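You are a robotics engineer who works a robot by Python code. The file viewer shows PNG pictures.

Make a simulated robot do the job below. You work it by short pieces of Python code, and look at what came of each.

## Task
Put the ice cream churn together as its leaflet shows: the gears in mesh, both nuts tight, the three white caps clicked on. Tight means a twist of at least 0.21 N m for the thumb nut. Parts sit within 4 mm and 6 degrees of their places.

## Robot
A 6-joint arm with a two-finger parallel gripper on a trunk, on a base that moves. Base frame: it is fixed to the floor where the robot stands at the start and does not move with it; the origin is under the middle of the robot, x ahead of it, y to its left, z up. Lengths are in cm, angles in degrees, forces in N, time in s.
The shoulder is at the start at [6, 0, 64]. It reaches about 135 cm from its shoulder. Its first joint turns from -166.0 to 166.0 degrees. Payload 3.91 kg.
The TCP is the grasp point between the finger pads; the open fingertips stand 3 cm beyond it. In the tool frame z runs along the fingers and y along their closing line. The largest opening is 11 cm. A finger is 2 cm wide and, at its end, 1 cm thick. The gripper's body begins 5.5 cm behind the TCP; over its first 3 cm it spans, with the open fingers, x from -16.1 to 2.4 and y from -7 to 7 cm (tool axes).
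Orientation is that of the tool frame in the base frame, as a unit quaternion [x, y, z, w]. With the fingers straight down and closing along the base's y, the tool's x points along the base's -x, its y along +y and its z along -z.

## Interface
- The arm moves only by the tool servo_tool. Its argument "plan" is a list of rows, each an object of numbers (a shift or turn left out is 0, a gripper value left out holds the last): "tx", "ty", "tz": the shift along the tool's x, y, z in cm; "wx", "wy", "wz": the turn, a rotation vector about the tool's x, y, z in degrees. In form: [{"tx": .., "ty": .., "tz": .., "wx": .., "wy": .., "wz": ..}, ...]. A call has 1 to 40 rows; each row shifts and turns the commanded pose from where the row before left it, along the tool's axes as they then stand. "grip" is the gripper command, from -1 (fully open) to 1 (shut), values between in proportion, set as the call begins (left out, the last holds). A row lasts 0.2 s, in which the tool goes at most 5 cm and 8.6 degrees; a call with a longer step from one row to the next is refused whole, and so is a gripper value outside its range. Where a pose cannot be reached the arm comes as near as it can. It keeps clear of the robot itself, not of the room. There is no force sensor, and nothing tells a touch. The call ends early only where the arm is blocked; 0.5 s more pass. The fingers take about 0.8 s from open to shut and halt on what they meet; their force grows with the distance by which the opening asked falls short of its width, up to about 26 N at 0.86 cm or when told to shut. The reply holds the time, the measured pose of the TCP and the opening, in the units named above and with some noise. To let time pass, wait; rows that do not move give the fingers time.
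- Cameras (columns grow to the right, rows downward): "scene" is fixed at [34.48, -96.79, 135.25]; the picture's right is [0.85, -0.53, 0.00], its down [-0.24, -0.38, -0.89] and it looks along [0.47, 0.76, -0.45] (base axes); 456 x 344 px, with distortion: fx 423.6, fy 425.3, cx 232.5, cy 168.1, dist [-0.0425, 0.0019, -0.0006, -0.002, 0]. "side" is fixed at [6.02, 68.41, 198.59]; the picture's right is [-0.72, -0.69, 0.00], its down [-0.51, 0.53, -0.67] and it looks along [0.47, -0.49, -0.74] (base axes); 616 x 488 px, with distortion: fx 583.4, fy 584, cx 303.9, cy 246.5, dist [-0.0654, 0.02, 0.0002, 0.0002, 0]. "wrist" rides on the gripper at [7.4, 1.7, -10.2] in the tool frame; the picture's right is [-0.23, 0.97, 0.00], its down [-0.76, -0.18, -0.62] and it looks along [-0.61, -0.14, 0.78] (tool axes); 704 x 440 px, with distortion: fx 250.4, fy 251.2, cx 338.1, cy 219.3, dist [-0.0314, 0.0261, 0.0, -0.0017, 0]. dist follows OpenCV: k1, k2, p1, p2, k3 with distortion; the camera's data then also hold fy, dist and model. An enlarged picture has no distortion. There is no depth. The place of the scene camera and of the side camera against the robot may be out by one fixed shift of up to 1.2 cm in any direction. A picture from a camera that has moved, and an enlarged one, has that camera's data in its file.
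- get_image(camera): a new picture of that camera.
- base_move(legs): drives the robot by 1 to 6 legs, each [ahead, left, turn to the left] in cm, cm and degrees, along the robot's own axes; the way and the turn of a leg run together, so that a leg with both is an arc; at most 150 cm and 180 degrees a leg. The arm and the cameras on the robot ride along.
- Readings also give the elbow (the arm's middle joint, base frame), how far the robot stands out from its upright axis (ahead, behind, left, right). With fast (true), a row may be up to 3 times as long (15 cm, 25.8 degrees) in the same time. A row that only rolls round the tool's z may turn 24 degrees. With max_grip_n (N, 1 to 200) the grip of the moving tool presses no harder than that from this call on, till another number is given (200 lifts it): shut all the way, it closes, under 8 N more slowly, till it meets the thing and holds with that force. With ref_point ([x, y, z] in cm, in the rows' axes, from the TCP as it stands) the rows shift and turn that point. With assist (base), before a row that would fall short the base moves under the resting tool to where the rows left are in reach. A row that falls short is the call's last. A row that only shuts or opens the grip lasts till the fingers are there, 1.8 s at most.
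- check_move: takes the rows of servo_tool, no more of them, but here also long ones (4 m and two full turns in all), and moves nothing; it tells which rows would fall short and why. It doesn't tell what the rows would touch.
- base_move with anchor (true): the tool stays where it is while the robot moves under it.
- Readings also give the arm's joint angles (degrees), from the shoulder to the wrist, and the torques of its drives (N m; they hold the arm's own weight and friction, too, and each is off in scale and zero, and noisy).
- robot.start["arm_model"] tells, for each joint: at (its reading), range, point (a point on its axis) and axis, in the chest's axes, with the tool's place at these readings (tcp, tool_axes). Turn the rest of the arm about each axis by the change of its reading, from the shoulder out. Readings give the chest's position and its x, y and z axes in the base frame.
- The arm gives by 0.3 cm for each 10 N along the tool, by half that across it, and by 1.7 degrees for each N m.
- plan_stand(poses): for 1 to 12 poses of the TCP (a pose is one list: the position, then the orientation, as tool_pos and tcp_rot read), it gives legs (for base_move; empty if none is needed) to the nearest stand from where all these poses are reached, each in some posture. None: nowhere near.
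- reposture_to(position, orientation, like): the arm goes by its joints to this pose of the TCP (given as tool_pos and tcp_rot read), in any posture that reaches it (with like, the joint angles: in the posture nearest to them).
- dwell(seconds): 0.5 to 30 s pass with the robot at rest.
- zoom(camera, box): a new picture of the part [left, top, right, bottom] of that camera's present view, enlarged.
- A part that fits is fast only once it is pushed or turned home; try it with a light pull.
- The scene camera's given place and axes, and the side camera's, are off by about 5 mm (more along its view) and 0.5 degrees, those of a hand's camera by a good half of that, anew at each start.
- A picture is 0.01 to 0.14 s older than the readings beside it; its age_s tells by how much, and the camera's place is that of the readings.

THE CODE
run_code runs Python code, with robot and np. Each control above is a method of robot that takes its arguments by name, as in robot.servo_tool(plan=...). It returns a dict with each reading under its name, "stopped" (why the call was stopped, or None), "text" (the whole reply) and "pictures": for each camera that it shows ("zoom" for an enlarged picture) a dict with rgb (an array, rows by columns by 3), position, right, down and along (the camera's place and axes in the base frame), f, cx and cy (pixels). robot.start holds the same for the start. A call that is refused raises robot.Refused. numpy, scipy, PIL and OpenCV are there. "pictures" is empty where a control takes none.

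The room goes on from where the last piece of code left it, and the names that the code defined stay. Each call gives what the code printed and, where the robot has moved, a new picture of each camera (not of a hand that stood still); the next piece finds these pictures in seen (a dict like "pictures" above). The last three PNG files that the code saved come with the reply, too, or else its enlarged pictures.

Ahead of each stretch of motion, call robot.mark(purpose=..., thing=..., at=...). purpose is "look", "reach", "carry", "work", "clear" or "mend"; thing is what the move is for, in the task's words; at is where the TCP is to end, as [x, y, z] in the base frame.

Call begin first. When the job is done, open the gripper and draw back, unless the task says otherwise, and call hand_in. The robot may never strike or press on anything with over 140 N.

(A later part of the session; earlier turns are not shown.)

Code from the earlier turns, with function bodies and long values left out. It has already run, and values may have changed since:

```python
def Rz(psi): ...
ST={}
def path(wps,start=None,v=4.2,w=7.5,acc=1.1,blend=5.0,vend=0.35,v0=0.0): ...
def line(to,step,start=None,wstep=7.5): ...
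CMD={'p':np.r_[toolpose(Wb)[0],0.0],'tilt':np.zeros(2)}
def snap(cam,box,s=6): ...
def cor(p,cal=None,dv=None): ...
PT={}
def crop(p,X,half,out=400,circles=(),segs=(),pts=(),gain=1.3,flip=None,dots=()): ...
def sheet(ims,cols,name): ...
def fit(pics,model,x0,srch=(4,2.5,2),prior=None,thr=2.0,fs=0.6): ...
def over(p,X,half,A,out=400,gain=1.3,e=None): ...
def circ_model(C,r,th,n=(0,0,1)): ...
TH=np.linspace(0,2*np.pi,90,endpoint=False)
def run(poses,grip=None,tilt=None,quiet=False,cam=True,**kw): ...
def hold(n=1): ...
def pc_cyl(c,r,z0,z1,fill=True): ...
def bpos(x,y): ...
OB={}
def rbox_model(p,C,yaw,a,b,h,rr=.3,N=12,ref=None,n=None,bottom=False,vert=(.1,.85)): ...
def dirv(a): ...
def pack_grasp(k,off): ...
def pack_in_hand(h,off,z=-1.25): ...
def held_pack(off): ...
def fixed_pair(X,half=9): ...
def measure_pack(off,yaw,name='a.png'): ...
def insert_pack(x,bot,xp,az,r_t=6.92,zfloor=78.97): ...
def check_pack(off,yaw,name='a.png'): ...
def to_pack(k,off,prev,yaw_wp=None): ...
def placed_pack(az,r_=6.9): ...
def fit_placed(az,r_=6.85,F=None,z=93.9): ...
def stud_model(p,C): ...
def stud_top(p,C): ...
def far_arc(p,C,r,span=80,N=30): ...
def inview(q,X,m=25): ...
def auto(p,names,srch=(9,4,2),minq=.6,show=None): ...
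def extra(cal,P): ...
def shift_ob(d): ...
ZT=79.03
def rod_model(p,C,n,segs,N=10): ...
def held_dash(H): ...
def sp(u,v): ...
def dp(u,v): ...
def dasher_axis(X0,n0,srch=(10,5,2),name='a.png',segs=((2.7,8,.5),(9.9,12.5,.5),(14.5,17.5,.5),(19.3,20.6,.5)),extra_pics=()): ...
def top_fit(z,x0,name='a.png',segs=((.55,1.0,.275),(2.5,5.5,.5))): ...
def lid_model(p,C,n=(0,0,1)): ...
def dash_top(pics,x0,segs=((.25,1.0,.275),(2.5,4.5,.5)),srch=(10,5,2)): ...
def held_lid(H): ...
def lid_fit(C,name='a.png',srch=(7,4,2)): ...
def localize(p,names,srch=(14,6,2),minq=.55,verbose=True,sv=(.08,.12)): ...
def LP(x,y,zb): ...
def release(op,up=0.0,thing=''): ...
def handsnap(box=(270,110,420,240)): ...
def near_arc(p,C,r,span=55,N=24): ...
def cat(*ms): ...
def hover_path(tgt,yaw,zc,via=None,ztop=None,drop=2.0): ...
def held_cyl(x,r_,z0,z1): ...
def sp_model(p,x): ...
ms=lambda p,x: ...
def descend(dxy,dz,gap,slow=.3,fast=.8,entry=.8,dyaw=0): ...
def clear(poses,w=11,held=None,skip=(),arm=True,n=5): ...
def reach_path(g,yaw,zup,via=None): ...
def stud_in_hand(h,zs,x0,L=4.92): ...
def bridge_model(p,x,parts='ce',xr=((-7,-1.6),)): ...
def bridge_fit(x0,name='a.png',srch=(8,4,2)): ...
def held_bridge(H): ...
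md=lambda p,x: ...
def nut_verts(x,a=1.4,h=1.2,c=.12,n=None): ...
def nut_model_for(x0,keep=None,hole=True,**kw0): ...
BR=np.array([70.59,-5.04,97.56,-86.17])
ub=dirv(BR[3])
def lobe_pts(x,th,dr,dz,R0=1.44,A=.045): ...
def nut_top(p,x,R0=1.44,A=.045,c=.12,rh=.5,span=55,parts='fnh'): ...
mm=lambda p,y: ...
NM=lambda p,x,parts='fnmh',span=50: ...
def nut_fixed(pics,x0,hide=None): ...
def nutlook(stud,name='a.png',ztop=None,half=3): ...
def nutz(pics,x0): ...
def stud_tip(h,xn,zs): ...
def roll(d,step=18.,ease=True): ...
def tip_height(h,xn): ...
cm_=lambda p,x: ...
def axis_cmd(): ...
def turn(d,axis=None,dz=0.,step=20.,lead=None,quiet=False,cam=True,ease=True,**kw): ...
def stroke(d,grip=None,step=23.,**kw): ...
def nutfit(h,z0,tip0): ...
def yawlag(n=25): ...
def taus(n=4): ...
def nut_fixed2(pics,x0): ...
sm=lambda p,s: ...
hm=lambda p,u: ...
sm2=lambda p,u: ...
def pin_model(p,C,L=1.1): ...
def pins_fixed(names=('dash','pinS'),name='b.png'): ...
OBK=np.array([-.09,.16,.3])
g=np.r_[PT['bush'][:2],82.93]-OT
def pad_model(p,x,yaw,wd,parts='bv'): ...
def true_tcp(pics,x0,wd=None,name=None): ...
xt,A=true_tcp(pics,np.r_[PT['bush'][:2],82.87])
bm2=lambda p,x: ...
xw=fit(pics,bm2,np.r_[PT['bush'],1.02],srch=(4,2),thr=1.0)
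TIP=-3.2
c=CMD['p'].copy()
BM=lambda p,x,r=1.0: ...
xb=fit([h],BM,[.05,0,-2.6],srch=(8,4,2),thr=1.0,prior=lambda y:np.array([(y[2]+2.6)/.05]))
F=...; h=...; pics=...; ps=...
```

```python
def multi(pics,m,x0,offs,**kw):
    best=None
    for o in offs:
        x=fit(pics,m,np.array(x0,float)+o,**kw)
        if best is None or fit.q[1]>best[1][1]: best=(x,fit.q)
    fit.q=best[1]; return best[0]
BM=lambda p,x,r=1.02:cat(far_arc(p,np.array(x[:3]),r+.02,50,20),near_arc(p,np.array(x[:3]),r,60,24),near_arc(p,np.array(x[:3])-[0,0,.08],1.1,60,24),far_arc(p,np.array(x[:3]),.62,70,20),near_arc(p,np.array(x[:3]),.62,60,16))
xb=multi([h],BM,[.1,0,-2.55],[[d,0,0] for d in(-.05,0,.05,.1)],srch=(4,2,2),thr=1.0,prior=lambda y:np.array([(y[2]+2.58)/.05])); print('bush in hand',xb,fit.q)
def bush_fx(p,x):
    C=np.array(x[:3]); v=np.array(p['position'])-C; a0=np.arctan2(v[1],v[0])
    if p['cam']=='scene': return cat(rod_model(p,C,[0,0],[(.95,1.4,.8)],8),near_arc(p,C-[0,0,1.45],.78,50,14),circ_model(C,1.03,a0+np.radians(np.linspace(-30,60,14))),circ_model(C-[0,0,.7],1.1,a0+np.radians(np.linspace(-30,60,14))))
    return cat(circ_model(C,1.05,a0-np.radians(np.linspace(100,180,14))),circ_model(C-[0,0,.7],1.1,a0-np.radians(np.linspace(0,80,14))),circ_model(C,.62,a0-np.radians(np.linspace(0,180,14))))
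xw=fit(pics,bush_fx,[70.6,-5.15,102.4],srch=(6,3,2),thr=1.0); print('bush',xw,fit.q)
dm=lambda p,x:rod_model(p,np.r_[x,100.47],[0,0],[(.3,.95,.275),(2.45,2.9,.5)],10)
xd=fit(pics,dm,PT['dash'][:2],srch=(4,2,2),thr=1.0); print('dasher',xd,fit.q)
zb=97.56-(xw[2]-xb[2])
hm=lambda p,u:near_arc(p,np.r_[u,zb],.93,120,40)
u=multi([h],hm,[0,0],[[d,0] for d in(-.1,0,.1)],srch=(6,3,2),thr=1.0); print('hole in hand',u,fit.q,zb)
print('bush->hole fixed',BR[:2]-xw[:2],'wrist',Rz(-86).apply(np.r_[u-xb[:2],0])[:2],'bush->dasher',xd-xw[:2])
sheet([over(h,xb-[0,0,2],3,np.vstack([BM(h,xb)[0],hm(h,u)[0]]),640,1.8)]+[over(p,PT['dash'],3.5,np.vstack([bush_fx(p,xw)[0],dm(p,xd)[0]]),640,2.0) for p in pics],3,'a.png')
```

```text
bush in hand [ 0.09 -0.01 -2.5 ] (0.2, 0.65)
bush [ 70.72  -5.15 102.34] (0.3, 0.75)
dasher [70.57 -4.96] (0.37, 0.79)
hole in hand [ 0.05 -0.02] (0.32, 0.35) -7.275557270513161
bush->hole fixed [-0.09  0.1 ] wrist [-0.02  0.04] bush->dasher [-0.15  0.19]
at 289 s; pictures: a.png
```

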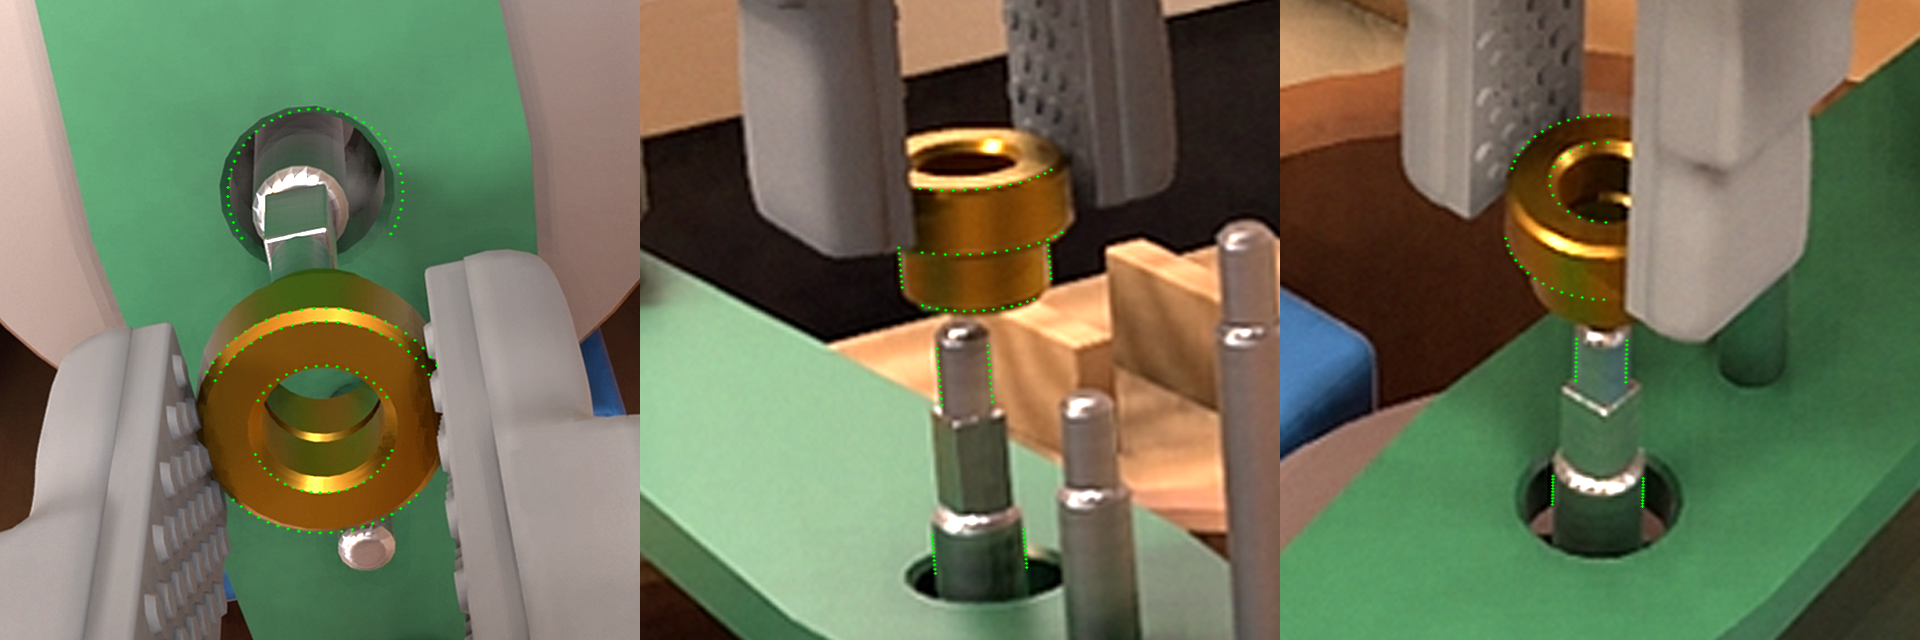

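```python
c=CMD['p'].copy()
a=c+[-.14,.16,-.35,0]; b=c+[-.14,.16,-2.8,0]; d=c+[-.10,.09,-3.2,0]; e=c+[-.10,.09,-4.25,0]
ps=line(a,.4)+path([b],start=a,v=.6,acc=.25,v0=.3,vend=.25)+line(d,.22,start=b)+line(e,.22,start=d)
run(ps)
w,h=handsnap(); F=fixed_pair(PT['dash']-[0,0,2],5); pics=[cor(p) for p in F]
xb3=multi([h],BM,xb,[[d_,0,0] for d_ in(-.05,0,.05)],srch=(4,2,2),thr=1.0,prior=lambda y:np.array([(y[2]-xb[2])/.08])); print('bush in hand',xb3,fit.q)
C=np.r_[BR[:2],98.26]
sheet([over(h,xb3,2.5,BM(h,xb3)[0],640,1.8)]+[over(p,C,3,np.vstack([circ_model(C,1.03,TH[::3])[0],near_arc(p,C-[0,0,.7],1.1,80,16)[0]]),640,2.0) for p in pics],3,'a.png')
```

```text
t 292.1 cmd [ 70.6   -5.12 100.39 -86.  ] read-cmd [-0.06  0.07  0.65] cam-cmd [-0.16  0.17  0.64] rot [ 0.3  -0.3  -0.34] w 2.02 tau [ -0.3  -10.92 -19.69  -0.32   0.37   0.04] 
bush in hand [ 0.11 -0.01 -2.52] (0.24, 0.62)
at 292 s; pictures: scene, wrist, side, a.png
```

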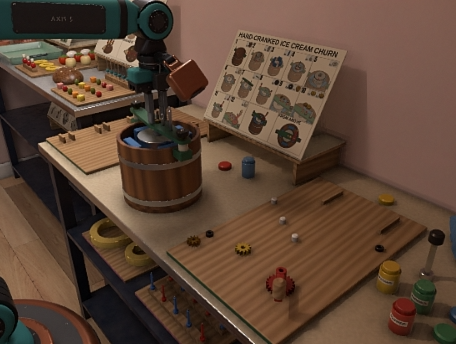

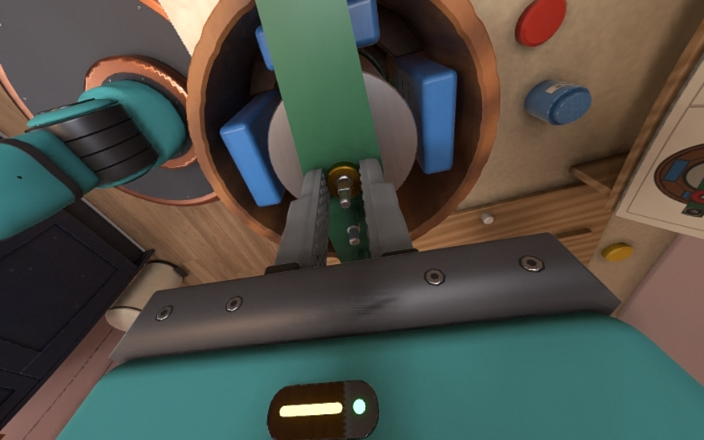

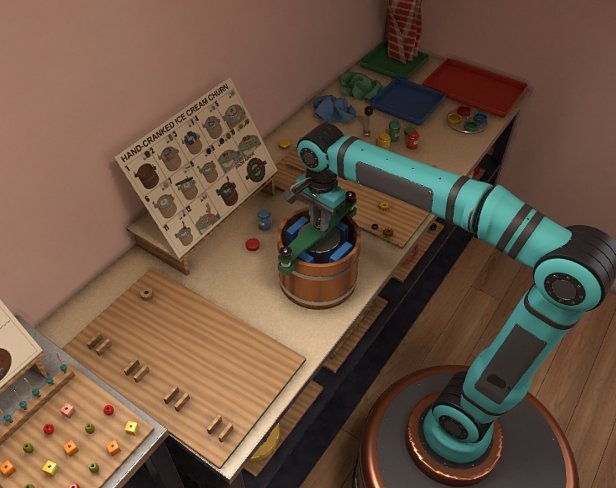

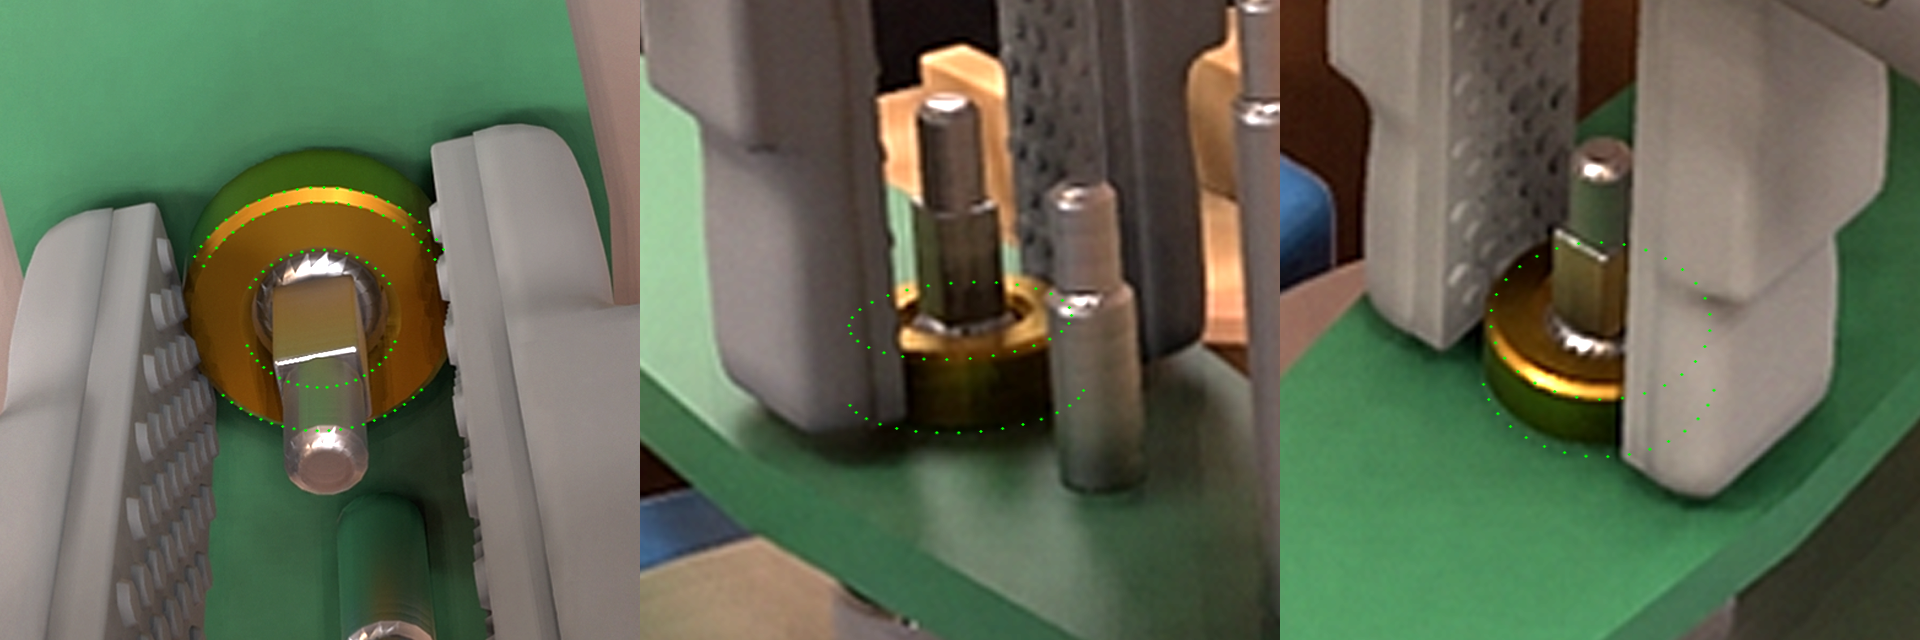

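```python
def bush_fx2(p,x):
    C=np.array(x[:3]); v=np.array(p['position'])-C; a0=np.arctan2(v[1],v[0])
    if p['cam']=='scene': return cat(circ_model(C,1.03,a0+np.radians(np.linspace(-30,40,14))),circ_model(C-[0,0,.7],1.1,a0+np.radians(np.linspace(-30,40,14))))
    return cat(circ_model(C,1.05,a0-np.radians(np.linspace(100,145,10))),circ_model(C-[0,0,.7],1.1,a0-np.radians(np.linspace(0,80,14))))
xw2=fit(pics,bush_fx2,[70.63,-5.05,98.34],srch=(5,3,2),thr=1.0,prior=lambda y:(y[:2]-BR[:2])/.03); print('bush',xw2,fit.q)
ps_=lambda p,z:near_arc(p,np.r_[PT['pinS'][:2],z[0]],.4,60,14)
print('pin foot z',fit([pics[0]],ps_,[97.56],srch=(4,2),thr=1.0),fit.q)
xt,A=true_tcp(pics,np.r_[70.6,-5.0,100.7])
ims=[over(p,xw2-[0,0,.3],1.9,np.vstack([bush_fx2(p,xw2)[0],a]),900,2.6) for p,a in zip(pics,A)]
sheet(ims,2,'a.png')
```

```text
bush [70.65 -5.09 98.35] (0.1, 0.71)
pin foot z [97.54] (0.04, 0.93)
true tcp [ 70.64  -4.89 100.72] -cmd [0.05 0.23 0.33] (0.36, 0.45)
at 292 s; pictures: a.png
```

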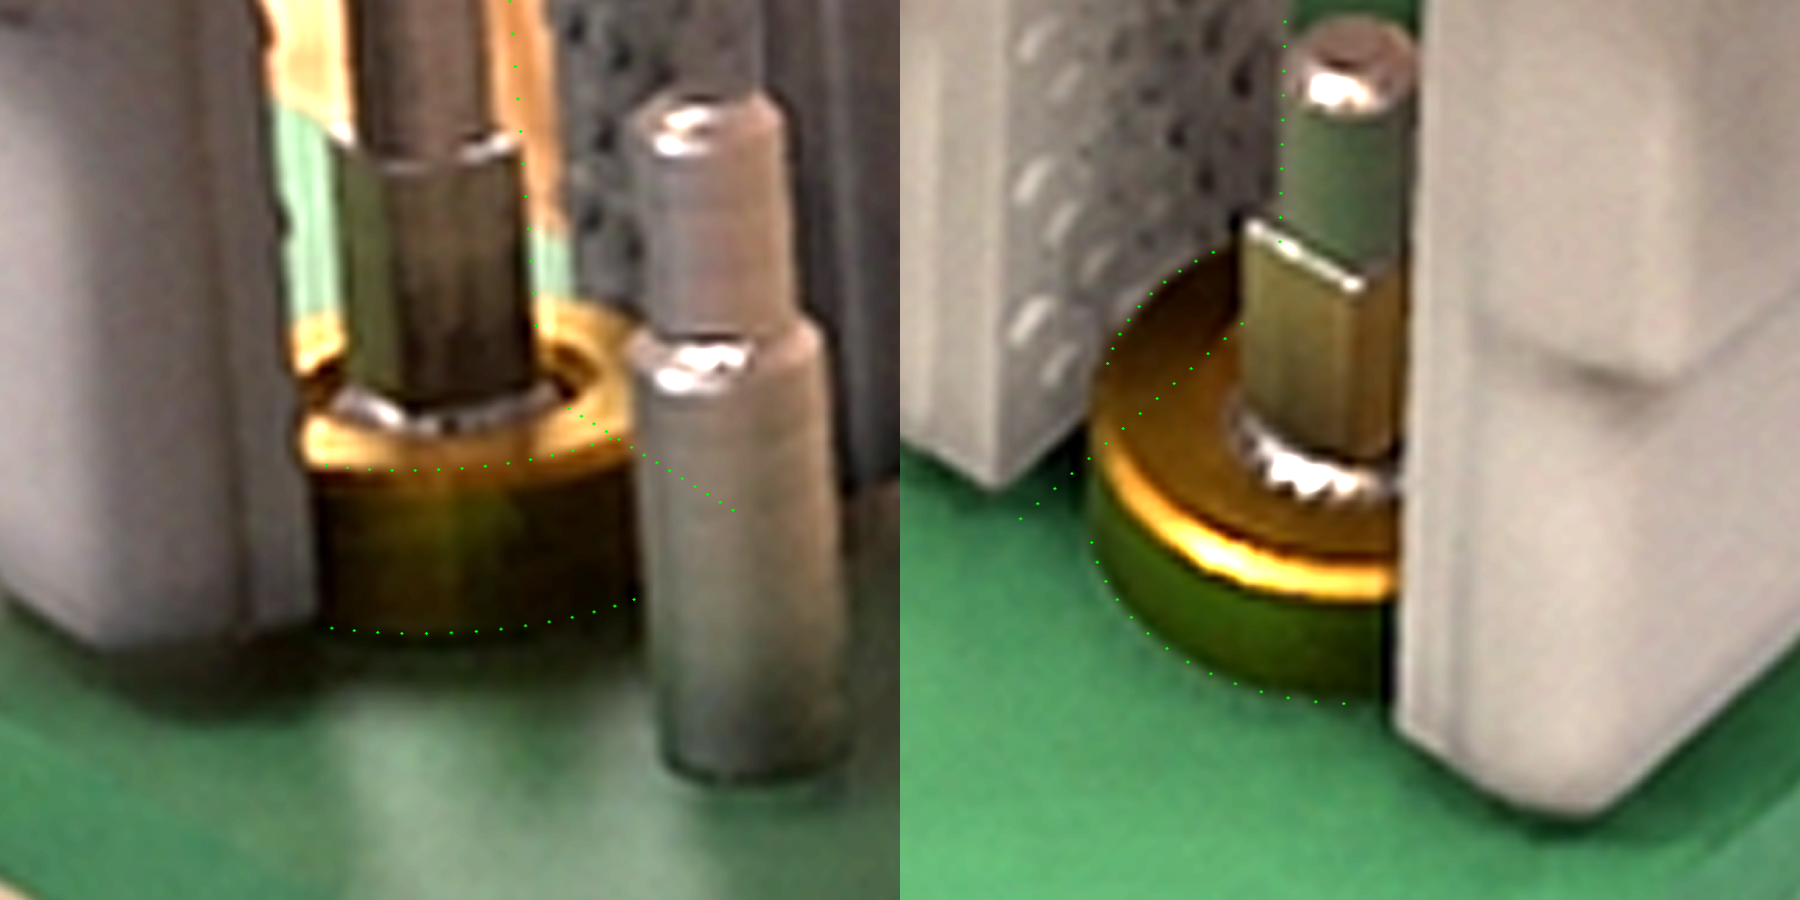

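```python
robot.mark(purpose='work',thing='brass bush',at=[BR[0],BR[1],100.9])
p_before=pics
c=CMD['p'].copy(); run(line(c+[0,0,-.36,0],.18))
w,h=handsnap(); F=fixed_pair(PT['dash']-[0,0,2],5); pics=[cor(p) for p in F]
xb3=multi([h],BM,xb,[[d_,0,z_] for d_ in(-.05,0,.05) for z_ in(0,.15)],srch=(4,2,2),thr=1.0,prior=lambda y:np.array([(y[2]-xb[2])/.15])); print('bush in hand',xb3,fit.q)
xw3=fit(pics,bush_fx2,[70.63,-5.05,98.3],srch=(5,3,2),thr=1.0,prior=lambda y:(y[:2]-BR[:2])/.03); print('bush',xw3,fit.q)
print('pin foot z',fit([pics[0]],ps_,[97.56],srch=(4,2),thr=1.0),fit.q)
sheet([over(p,xw2-[0,0,.3],1.9,bush_fx2(p,xw3)[0],900,2.6) for p in pics],2,'a.png')
```

```text
t 292.7 cmd [ 70.6   -5.12 100.03 -86.  ] read-cmd [-0.06  0.07  0.98] cam-cmd [-0.16  0.17  0.97] rot [ 0.28 -0.42 -0.42] w 2.02 tau [ -0.49  -7.66 -15.94  -0.39   0.41  -0.03] 
bush in hand [ 0.12 -0.01 -2.52] (0.22, 0.63)
bush [70.65 -5.09 98.34] (0.12, 0.62)
pin foot z [97.54] (0.1, 1.0)
at 293 s; pictures: scene, wrist, side, a.png
```

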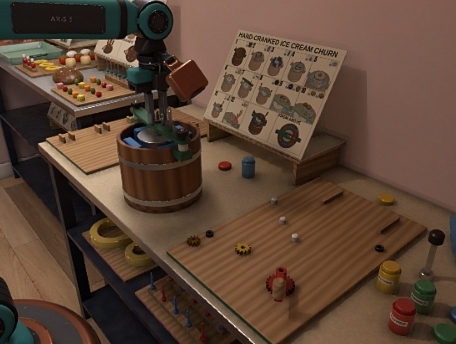

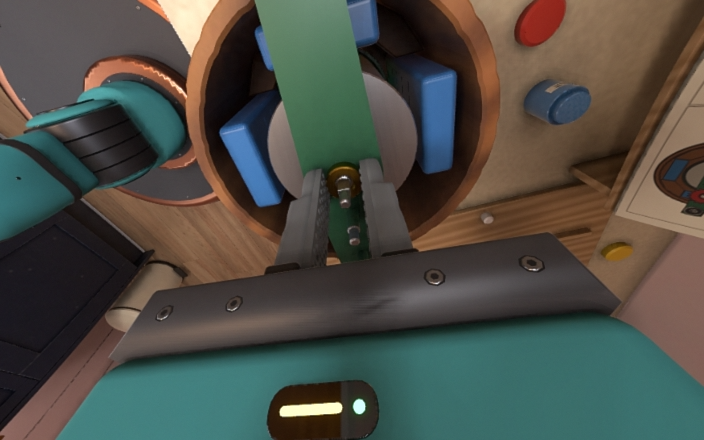

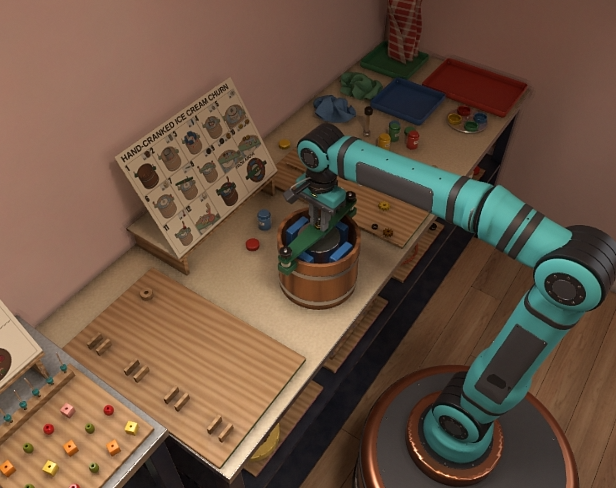

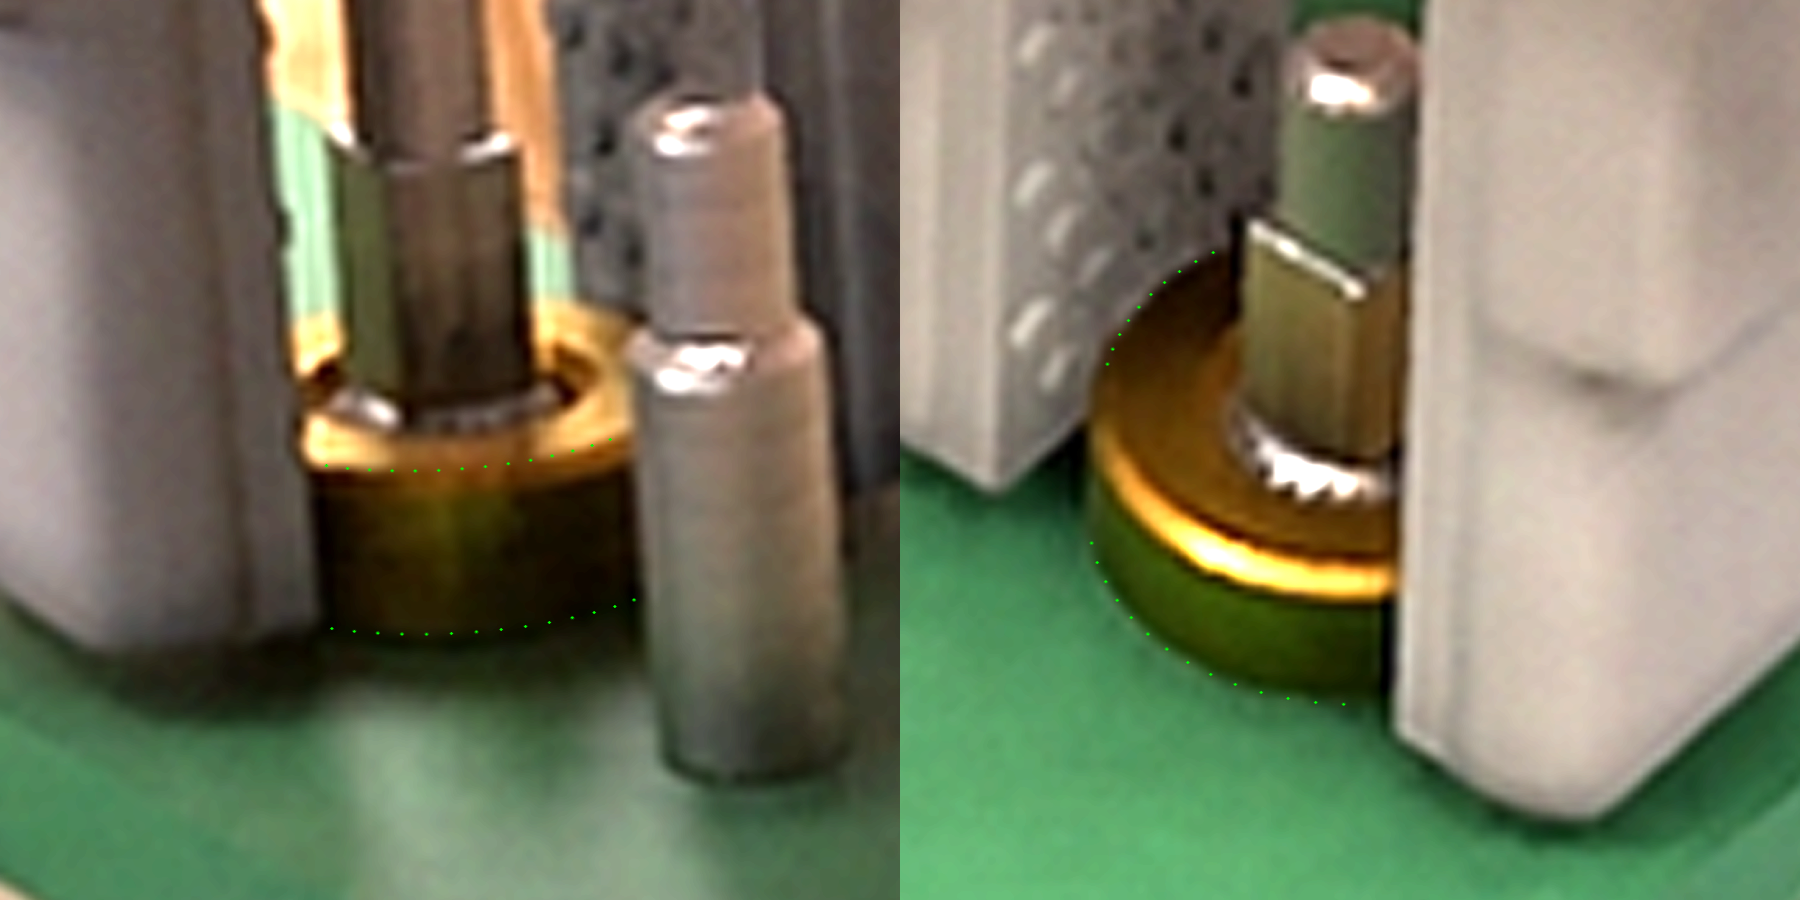

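```python
OB['bush']=pc_cyl(BR[:2],1.1,97.6,98.35); PT['pinS'][2]=100.41; PT['pinL'][2]=103.41
def off_tray(yaw,xy):
    """true finger centre (hand-camera frame) minus command"""
    rr=np.hypot(xy[0]-23.2,xy[1]+9); return np.r_[np.array([-.06,.03])-.11*dirv(yaw),.25-.1*np.clip((rr-50)/25,0,1.3)]
def reach2(g,yaw,zup,via,zin=6.):
    c=CMD['p'].copy(); return path([(c[0],c[1],zup,c[3],1.5)]+via+[(g[0],g[1],g[2]+zin,yaw,3),(g[0],g[1],g[2],yaw)],vend=.2)
yw=-25; g=np.r_[PT['wA'][:2],ZT+.16-TIP]-off_tray(yw,PT['wA']); print(g)
c0=CMD['p'].copy(); CMD['p'][2]+=.62
ps=reach2(g,yw,106.0,[(77.5,-13,106.5,-70,4),(76.5,-27,101,-35,5)],zin=8)
m_=clear(ps,w=3.2,skip=('bush','dash','bridge'),n=7); CMD['p']=c0
```

```text
[ 71.15 -29.36  82.15]
rows 19 clear: [('finger', 'wA', 0.7, 18.5), ('finger', 'pinL', 0.97, 6.0), ('finger', 'gsq', 1.26, 18.5), ('finger', 'pinS', 1.83, 0.0), ('body', 'nutA', 1.89, 14.5), ('body', 'lugs', 1.98, 16.5), ('finger', 'lid', 2.12, 0.0)] | body/arm [('body', 'nutA', 1.9), ('body', 'lugs', 2.0), ('body', 'studR', 2.6)]
at 293 s; pictures: none, as the robot has not moved
```

```python
yw=-5; g=np.r_[PT['wA'][:2],ZT+.16-TIP]-off_tray(yw,PT['wA'])
c0=CMD['p'].copy(); CMD['p'][2]+=.62
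ps=reach2(g,yw,106.5,[(79.5,-11,107,-68,4),(76,-31,102,-15,5)],zin=8)
m_=clear(ps,w=3.2,skip=('bush','dash','bridge'),n=7); CMD['p']=c0
WM=lambda p,x,R=.9:cat(far_arc(p,np.array(x[:3]),R-.06,50,20),near_arc(p,np.array(x[:3]),R-.08,60,24),near_arc(p,np.array(x[:3])-[0,0,.08],R,60,24),far_arc(p,np.array(x[:3]),.52,70,20),near_arc(p,np.array(x[:3])-[0,0,.72],R,60,16))
if m_>2.5:
    release(3.2,.62,'brass bush')
    robot.mark(purpose='reach',thing='black washer',at=list(g))
    run(ps)
    w,h=handsnap()
    xw_=multi([h],WM,[0,0,-2.56],[[a,b,0] for a in(-.15,0,.15) for b in(-.1,.1)],srch=(6,3,2),thr=1.0,prior=lambda y:np.array([(y[2]+2.56)/.08])); print('washer in hand',xw_,fit.q)
    F=fixed_pair(PT['wA'],4); pics=[cor(p) for p in F]
    sheet([over(h,xw_,2.2,WM(h,xw_)[0],640,1.8)]+[crop(p,PT['wA'],3,640,gain=2.0) for p in pics],3,'a.png')
```

```text
rows 22 clear: [('finger', 'wA', 0.71, 21.5), ('finger', 'pinS', 1.83, 0.0), ('finger', 'gsq', 1.9, 21.5), ('finger', 'lid', 2.12, 0.0), ('finger', 'pinL', 2.48, 6.0), ('body', 'lugs', 3.32, 20.0), ('body', 'pinL', 3.49, 0.0)] | body/arm [('body', 'lugs', 3.3), ('body', 'pinL', 3.5), ('body', 'nutA', 3.6)]
t 298.8 cmd [ 71.16 -29.32  82.15  -5.  ] read-cmd [-0.05  0.05  0.24] cam-cmd [-0.06  0.11  0.24] rot [ 0.16  0.06 -0.31] w 3.23 tau [ -0.19 -21.97 -23.51   0.16  -0.23  -0.06] 
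washer in hand [-0.04 -0.02 -2.48] (0.28, 0.78)
at 299 s; pictures: scene, wrist, side, a.png
```

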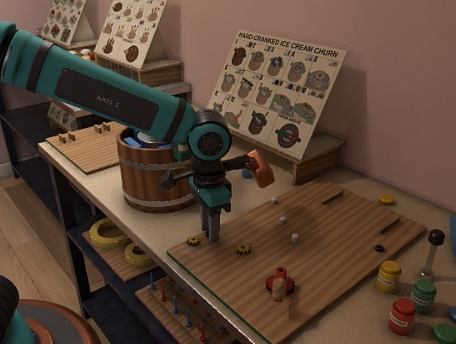

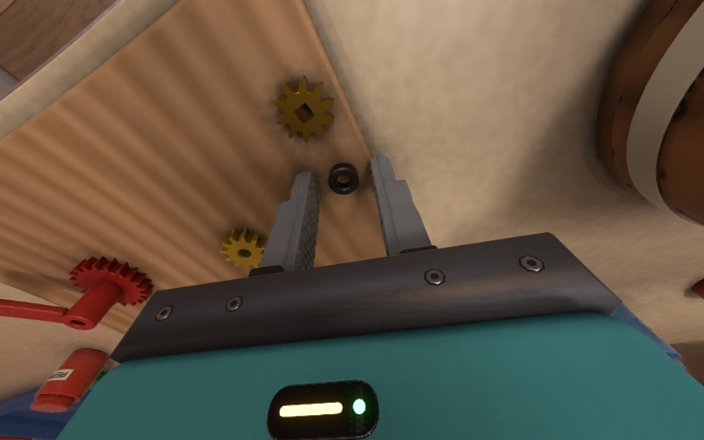

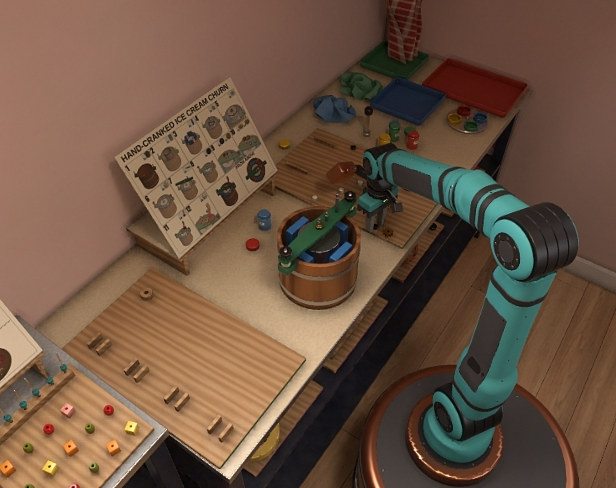

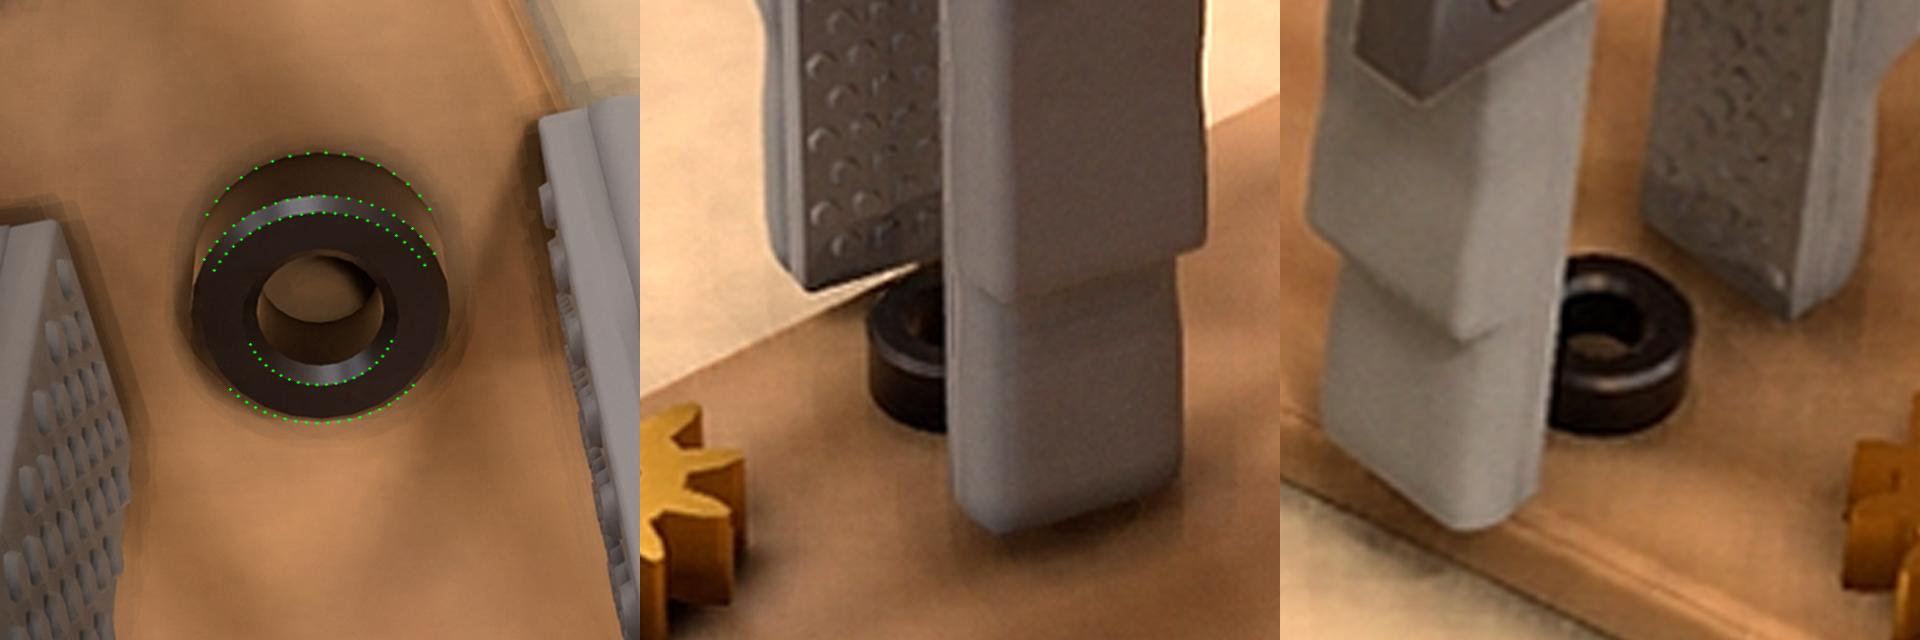

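```python
WG=snap('wrist',[205,60,375,280]); 
run(hold(),grip=0)
w,h=handsnap()
xw_=multi([h],WM,xw_,[[a,0,0] for a in(-.05,0,.05)],srch=(4,3,2),thr=1.0,prior=lambda y:np.array([(y[2]+2.52)/.05])); print('washer in hand',xw_,fit.q)
OBK=np.array([.02,.145,.22])
def to_pin(pin,xh,hgt,yaw=-86,gap=.45,via=None,drop=2.2):
    tg=PT[pin][:2]-OBK[:2]-Rz(yaw).apply([xh[0],xh[1],0])[:2]; zc=PT[pin][2]+gap+hgt-xh[2]-OBK[2]
    c=CMD['p'].copy()
    wps=[(c[0],c[1],c[2]+8,c[3],5)]+via+[(tg[0]+3,tg[1],zc+drop+.6,yaw,2.5),(tg[0],tg[1],zc+drop,yaw,1.4),(tg[0],tg[1],zc,yaw)]
    return path(wps,acc=.9,v=4.0,vend=.2),tg,zc
ps,tg,zc=to_pin('pinS',xw_,.8,via=[(76,-30,103.5,-22,5),(80,-14,107,-72,4)])
m_=clear(ps,w=1.8,held=held_cyl([0,0],.9,-3.3,-2.5),skip=('wA',),n=7)
sheet([over(h,xw_,2.2,WM(h,xw_)[0],640,1.8)],1,'b.png')
```

```text
t 299.3 cmd [ 71.16 -29.32  82.15  -5.  ] read-cmd [-0.09 -0.03  0.26] cam-cmd [-0.08  0.15  0.24] rot [ 0.15  0.15 -0.26] w 1.64 tau [ -0.1  -21.22 -23.49   0.17  -0.32  -0.02] 
washer in hand [-0.07 -0.01 -2.46] (0.22, 0.76)
rows 22 clear: [('held', 'pinS', 0.45, 22.0), ('finger', 'pinS', 0.9, 22.0), ('held', 'dash', 1.76, 22.0), ('finger', 'gsq', 1.84, 0.0), ('finger', 'dash', 1.95, 22.0), ('finger', 'pinL', 2.0, 18.5), ('held', 'gsq', 2.05, 0.5)] | body/arm [('body', 'bridge', 3.2), ('body', 'lugs', 3.3), ('body', 'nutA', 3.5)]
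at 299 s; pictures: scene, wrist, side, b.png
```

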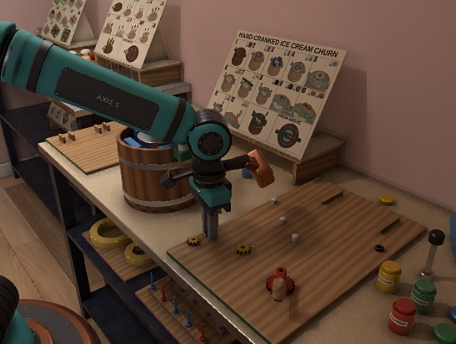

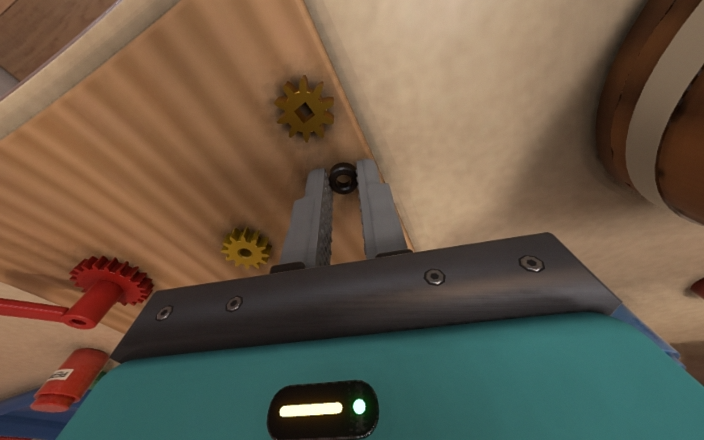

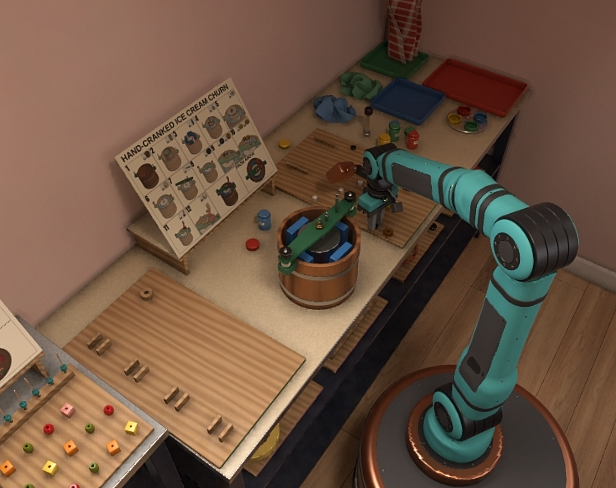

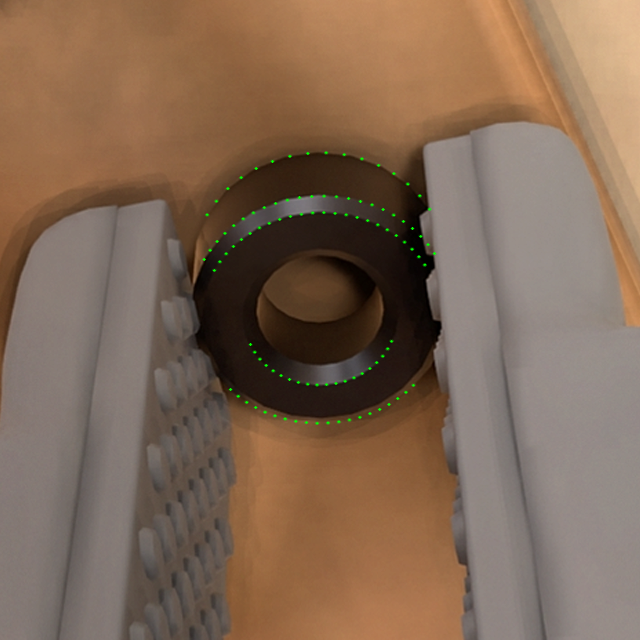

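```python
WM=lambda p,x,R=.9:cat(far_arc(p,np.array(x[:3]),R-.09,50,20),near_arc(p,np.array(x[:3]),R-.09,60,24),near_arc(p,np.array(x[:3])-[0,0,.09],R,60,24),far_arc(p,np.array(x[:3]),.52,70,20),near_arc(p,np.array(x[:3])-[0,0,.71],R,60,16))
def ring_fx(p,x,R,hh,ch=.09):
    """edges of a held ring that the fixed cameras see between the fingers (hand yaw about -86)"""
    C=np.array(x[:3]); v=np.array(p['position'])-C; a0=np.arctan2(v[1],v[0])
    if p['cam']=='scene': return cat(circ_model(C,R-ch,a0+np.radians(np.linspace(-20,70,14))),circ_model(C-[0,0,hh-ch],R,a0+np.radians(np.linspace(-20,70,14))),rod_model(p,C,[0,0],[(.15,hh-.15,R)],6))
    return cat(circ_model(C,R-ch*.7,a0-np.radians(np.linspace(100,175,12))),circ_model(C-[0,0,hh-ch],R,a0-np.radians(np.linspace(5,80,14))))
def over_pin(pin,xh,M,R,hh,zc,name='a.png'):
    w,h=handsnap(); F=fixed_pair(PT[pin],5); pics=[cor(p) for p in F]
    x2=multi([h],M,xh,[[a,0,0] for a in(-.04,0,.04)],srch=(4,3,2),thr=1.0,prior=lambda y:np.array([(y[2]-xh[2])/.04])); print('in hand',x2,fit.q)
    m=lambda p,x:ring_fx(p,x,R,hh)
    xf=multi(pics,m,np.r_[PT[pin][:2],zc+OBK[2]+xh[2]],[[a,b,0] for a in(-.08,.08) for b in(-.08,.08)],srch=(4,3,2),thr=1.0); print('fixed',xf,fit.q)
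    L=PT[pin][2]-97.55
    segs=[(.25,.95,.275)]+([(1.3,L-.2,.4)] if pin!='dash' else [])
    pm=lambda p,x:rod_model(p,np.r_[x,PT[pin][2]],[0,0],segs,12)
    xp=fit(pics,pm,PT[pin][:2],srch=(4,2,2),thr=1.0); print('pin',xp,fit.q)
    zt=PT[pin][2]-(xf[2]-x2[2])
    hm=lambda p,u:cat(rod_model(p,np.r_[u,zt],[0,0],[(1.7,L-.1,.4)],14),near_arc(p,np.r_[u,zt-L],.4,70,16))
    u=multi([h],hm,x2[:2],[[a,b] for a in(-.1,0,.1) for b in(-.1,0,.1)],srch=(6,3,2),thr=1.0); print('pin in hand',u,fit.q)
    d1=xp-xf[:2]; d2=Rz(CMD['p'][3]).apply(np.r_[u-x2[:2],0])[:2]; print('shift fixed',d1,'wrist',d2,'top above pin %.2f'%(xf[2]-PT[pin][2]))
    sheet([over(h,x2-[0,0,1.5],2.6,np.vstack([M(h,x2)[0],hm(h,u)[0]]),640,1.8)]+[over(p,PT[pin],3,np.vstack([m(p,xf)[0],pm(p,xp)[0]]),640,2.0) for p in pics],3,name)
    return d1,d2,xf,x2,pics,h
robot.mark(purpose='carry',thing='black washer',at=[PT['pinS'][0],PT['pinS'][1],100.85])
run(ps)
d1,d2,xf,x2,pics,h=over_pin('pinS',xw_,WM,.9,.8,zc)
```

```text
t 304.2 cmd [ 70.8  -8.  103.9 -86. ] read-cmd [-0.08  0.01  0.4 ] cam-cmd [0.01 0.09 0.22] rot [ 0.16 -0.01 -0.14] w 1.64 tau [  0.17 -13.47 -24.58  -0.2   -0.23  -0.08] 
in hand [-0.04 -0.01 -2.51] (0.52, 0.67)
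fixed [ 70.79  -7.86 101.63] (0.2, 0.73)
pin [70.82 -7.79] (0.11, 0.69)
pin in hand [-0.07 -0.  ] (0.4, 0.89)
shift fixed [0.02 0.07] wrist [0.01 0.03] top above pin 1.22
at 304 s; pictures: scene, wrist, side, a.png
```

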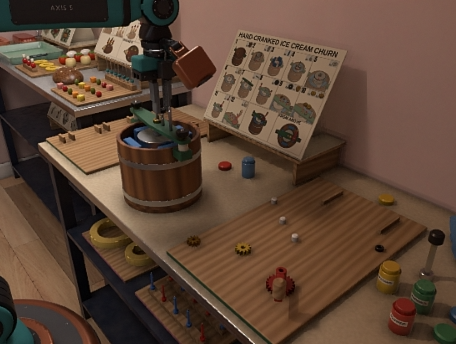

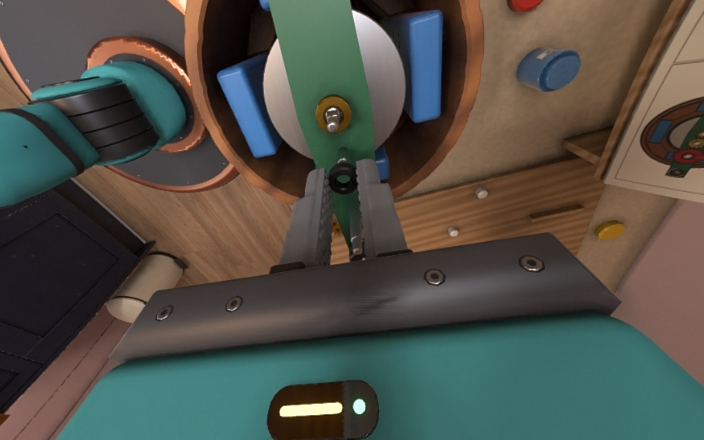

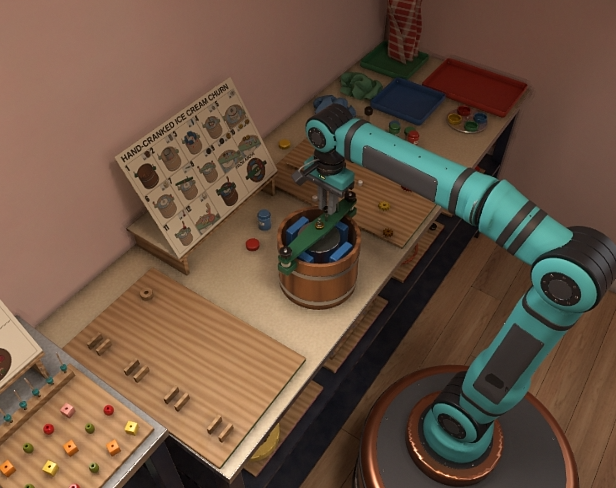

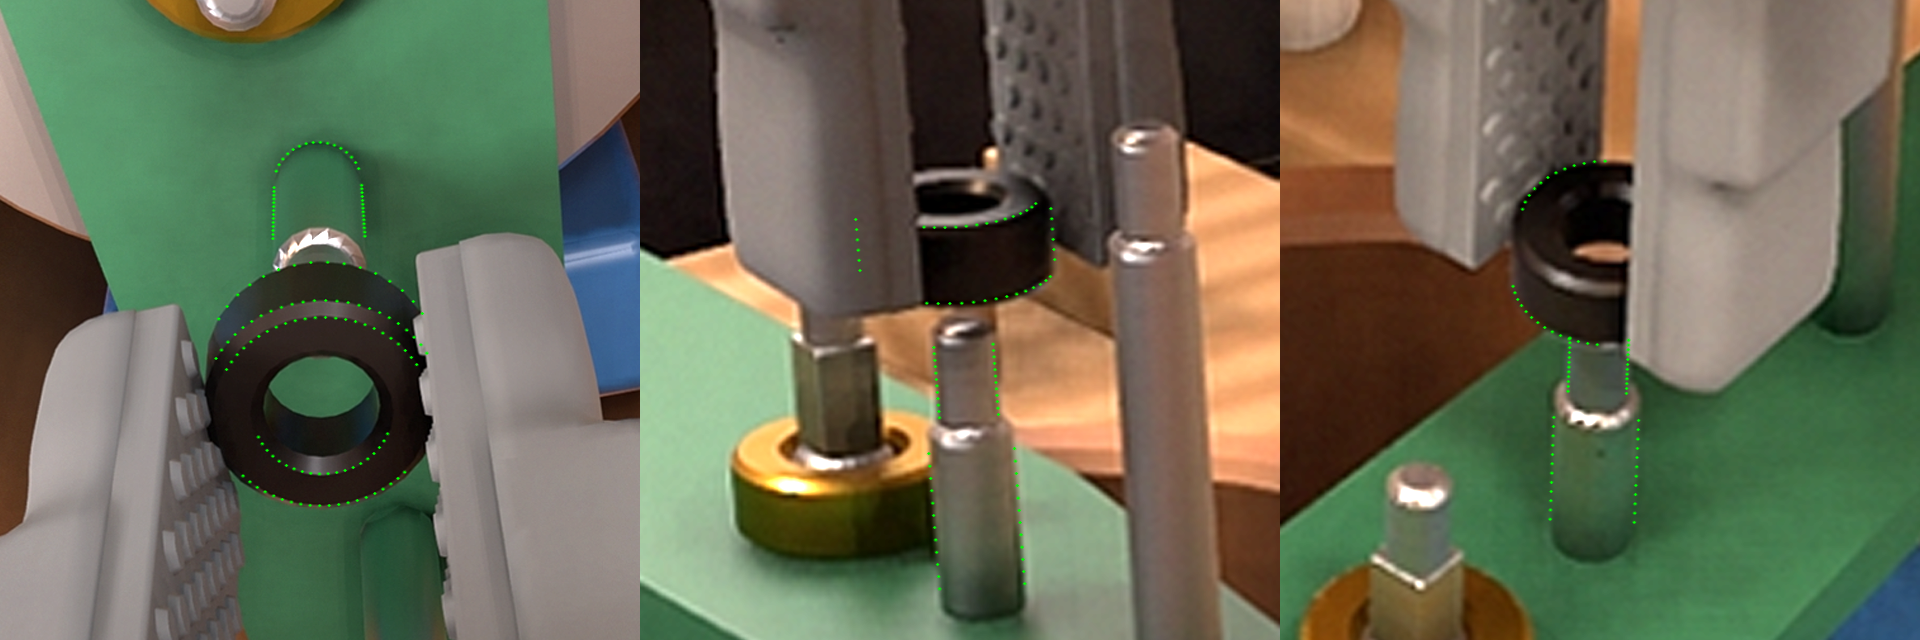

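```python
run(descend((.015,.05),-3.3,.42,slow=.35,fast=.5,entry=1.6))
def seat_look(pin,R,hh,ztop,name='a.png'):
    w,h=handsnap(); F=fixed_pair(np.r_[PT[pin][:2],ztop],5); pics=[cor(p) for p in F]; m=lambda p,x:ring_fx(p,x,R,hh)
    xf=fit(pics,m,np.r_[PT[pin][:2],ztop],srch=(5,3,2),thr=1.0,prior=lambda y:(y[:2]-PT[pin][:2])/.04); print('seated',xf,fit.q)
    sheet([crop(h,[0,0,-2.5],2.6,640,gain=1.8)]+[over(p,np.r_[PT[pin][:2],ztop],3,m(p,xf)[0],640,2.0) for p in pics],3,name); return xf,pics,h
xf,pics,h=seat_look('pinS',.9,.8,98.35)
```

```text
t 306.3 cmd [ 70.82  -7.95 100.6  -86.  ] read-cmd [-0.01  0.06  0.45] cam-cmd [-0.13 -0.06  0.25] rot [ 0.16 -0.11 -0.16] w 1.64 tau [ -0.32 -14.34 -24.56  -0.13  -0.15  -0.02] 
seated [70.79 -7.83 98.36] (0.2, 0.65)
at 306 s; pictures: scene, wrist, side, a.png
```

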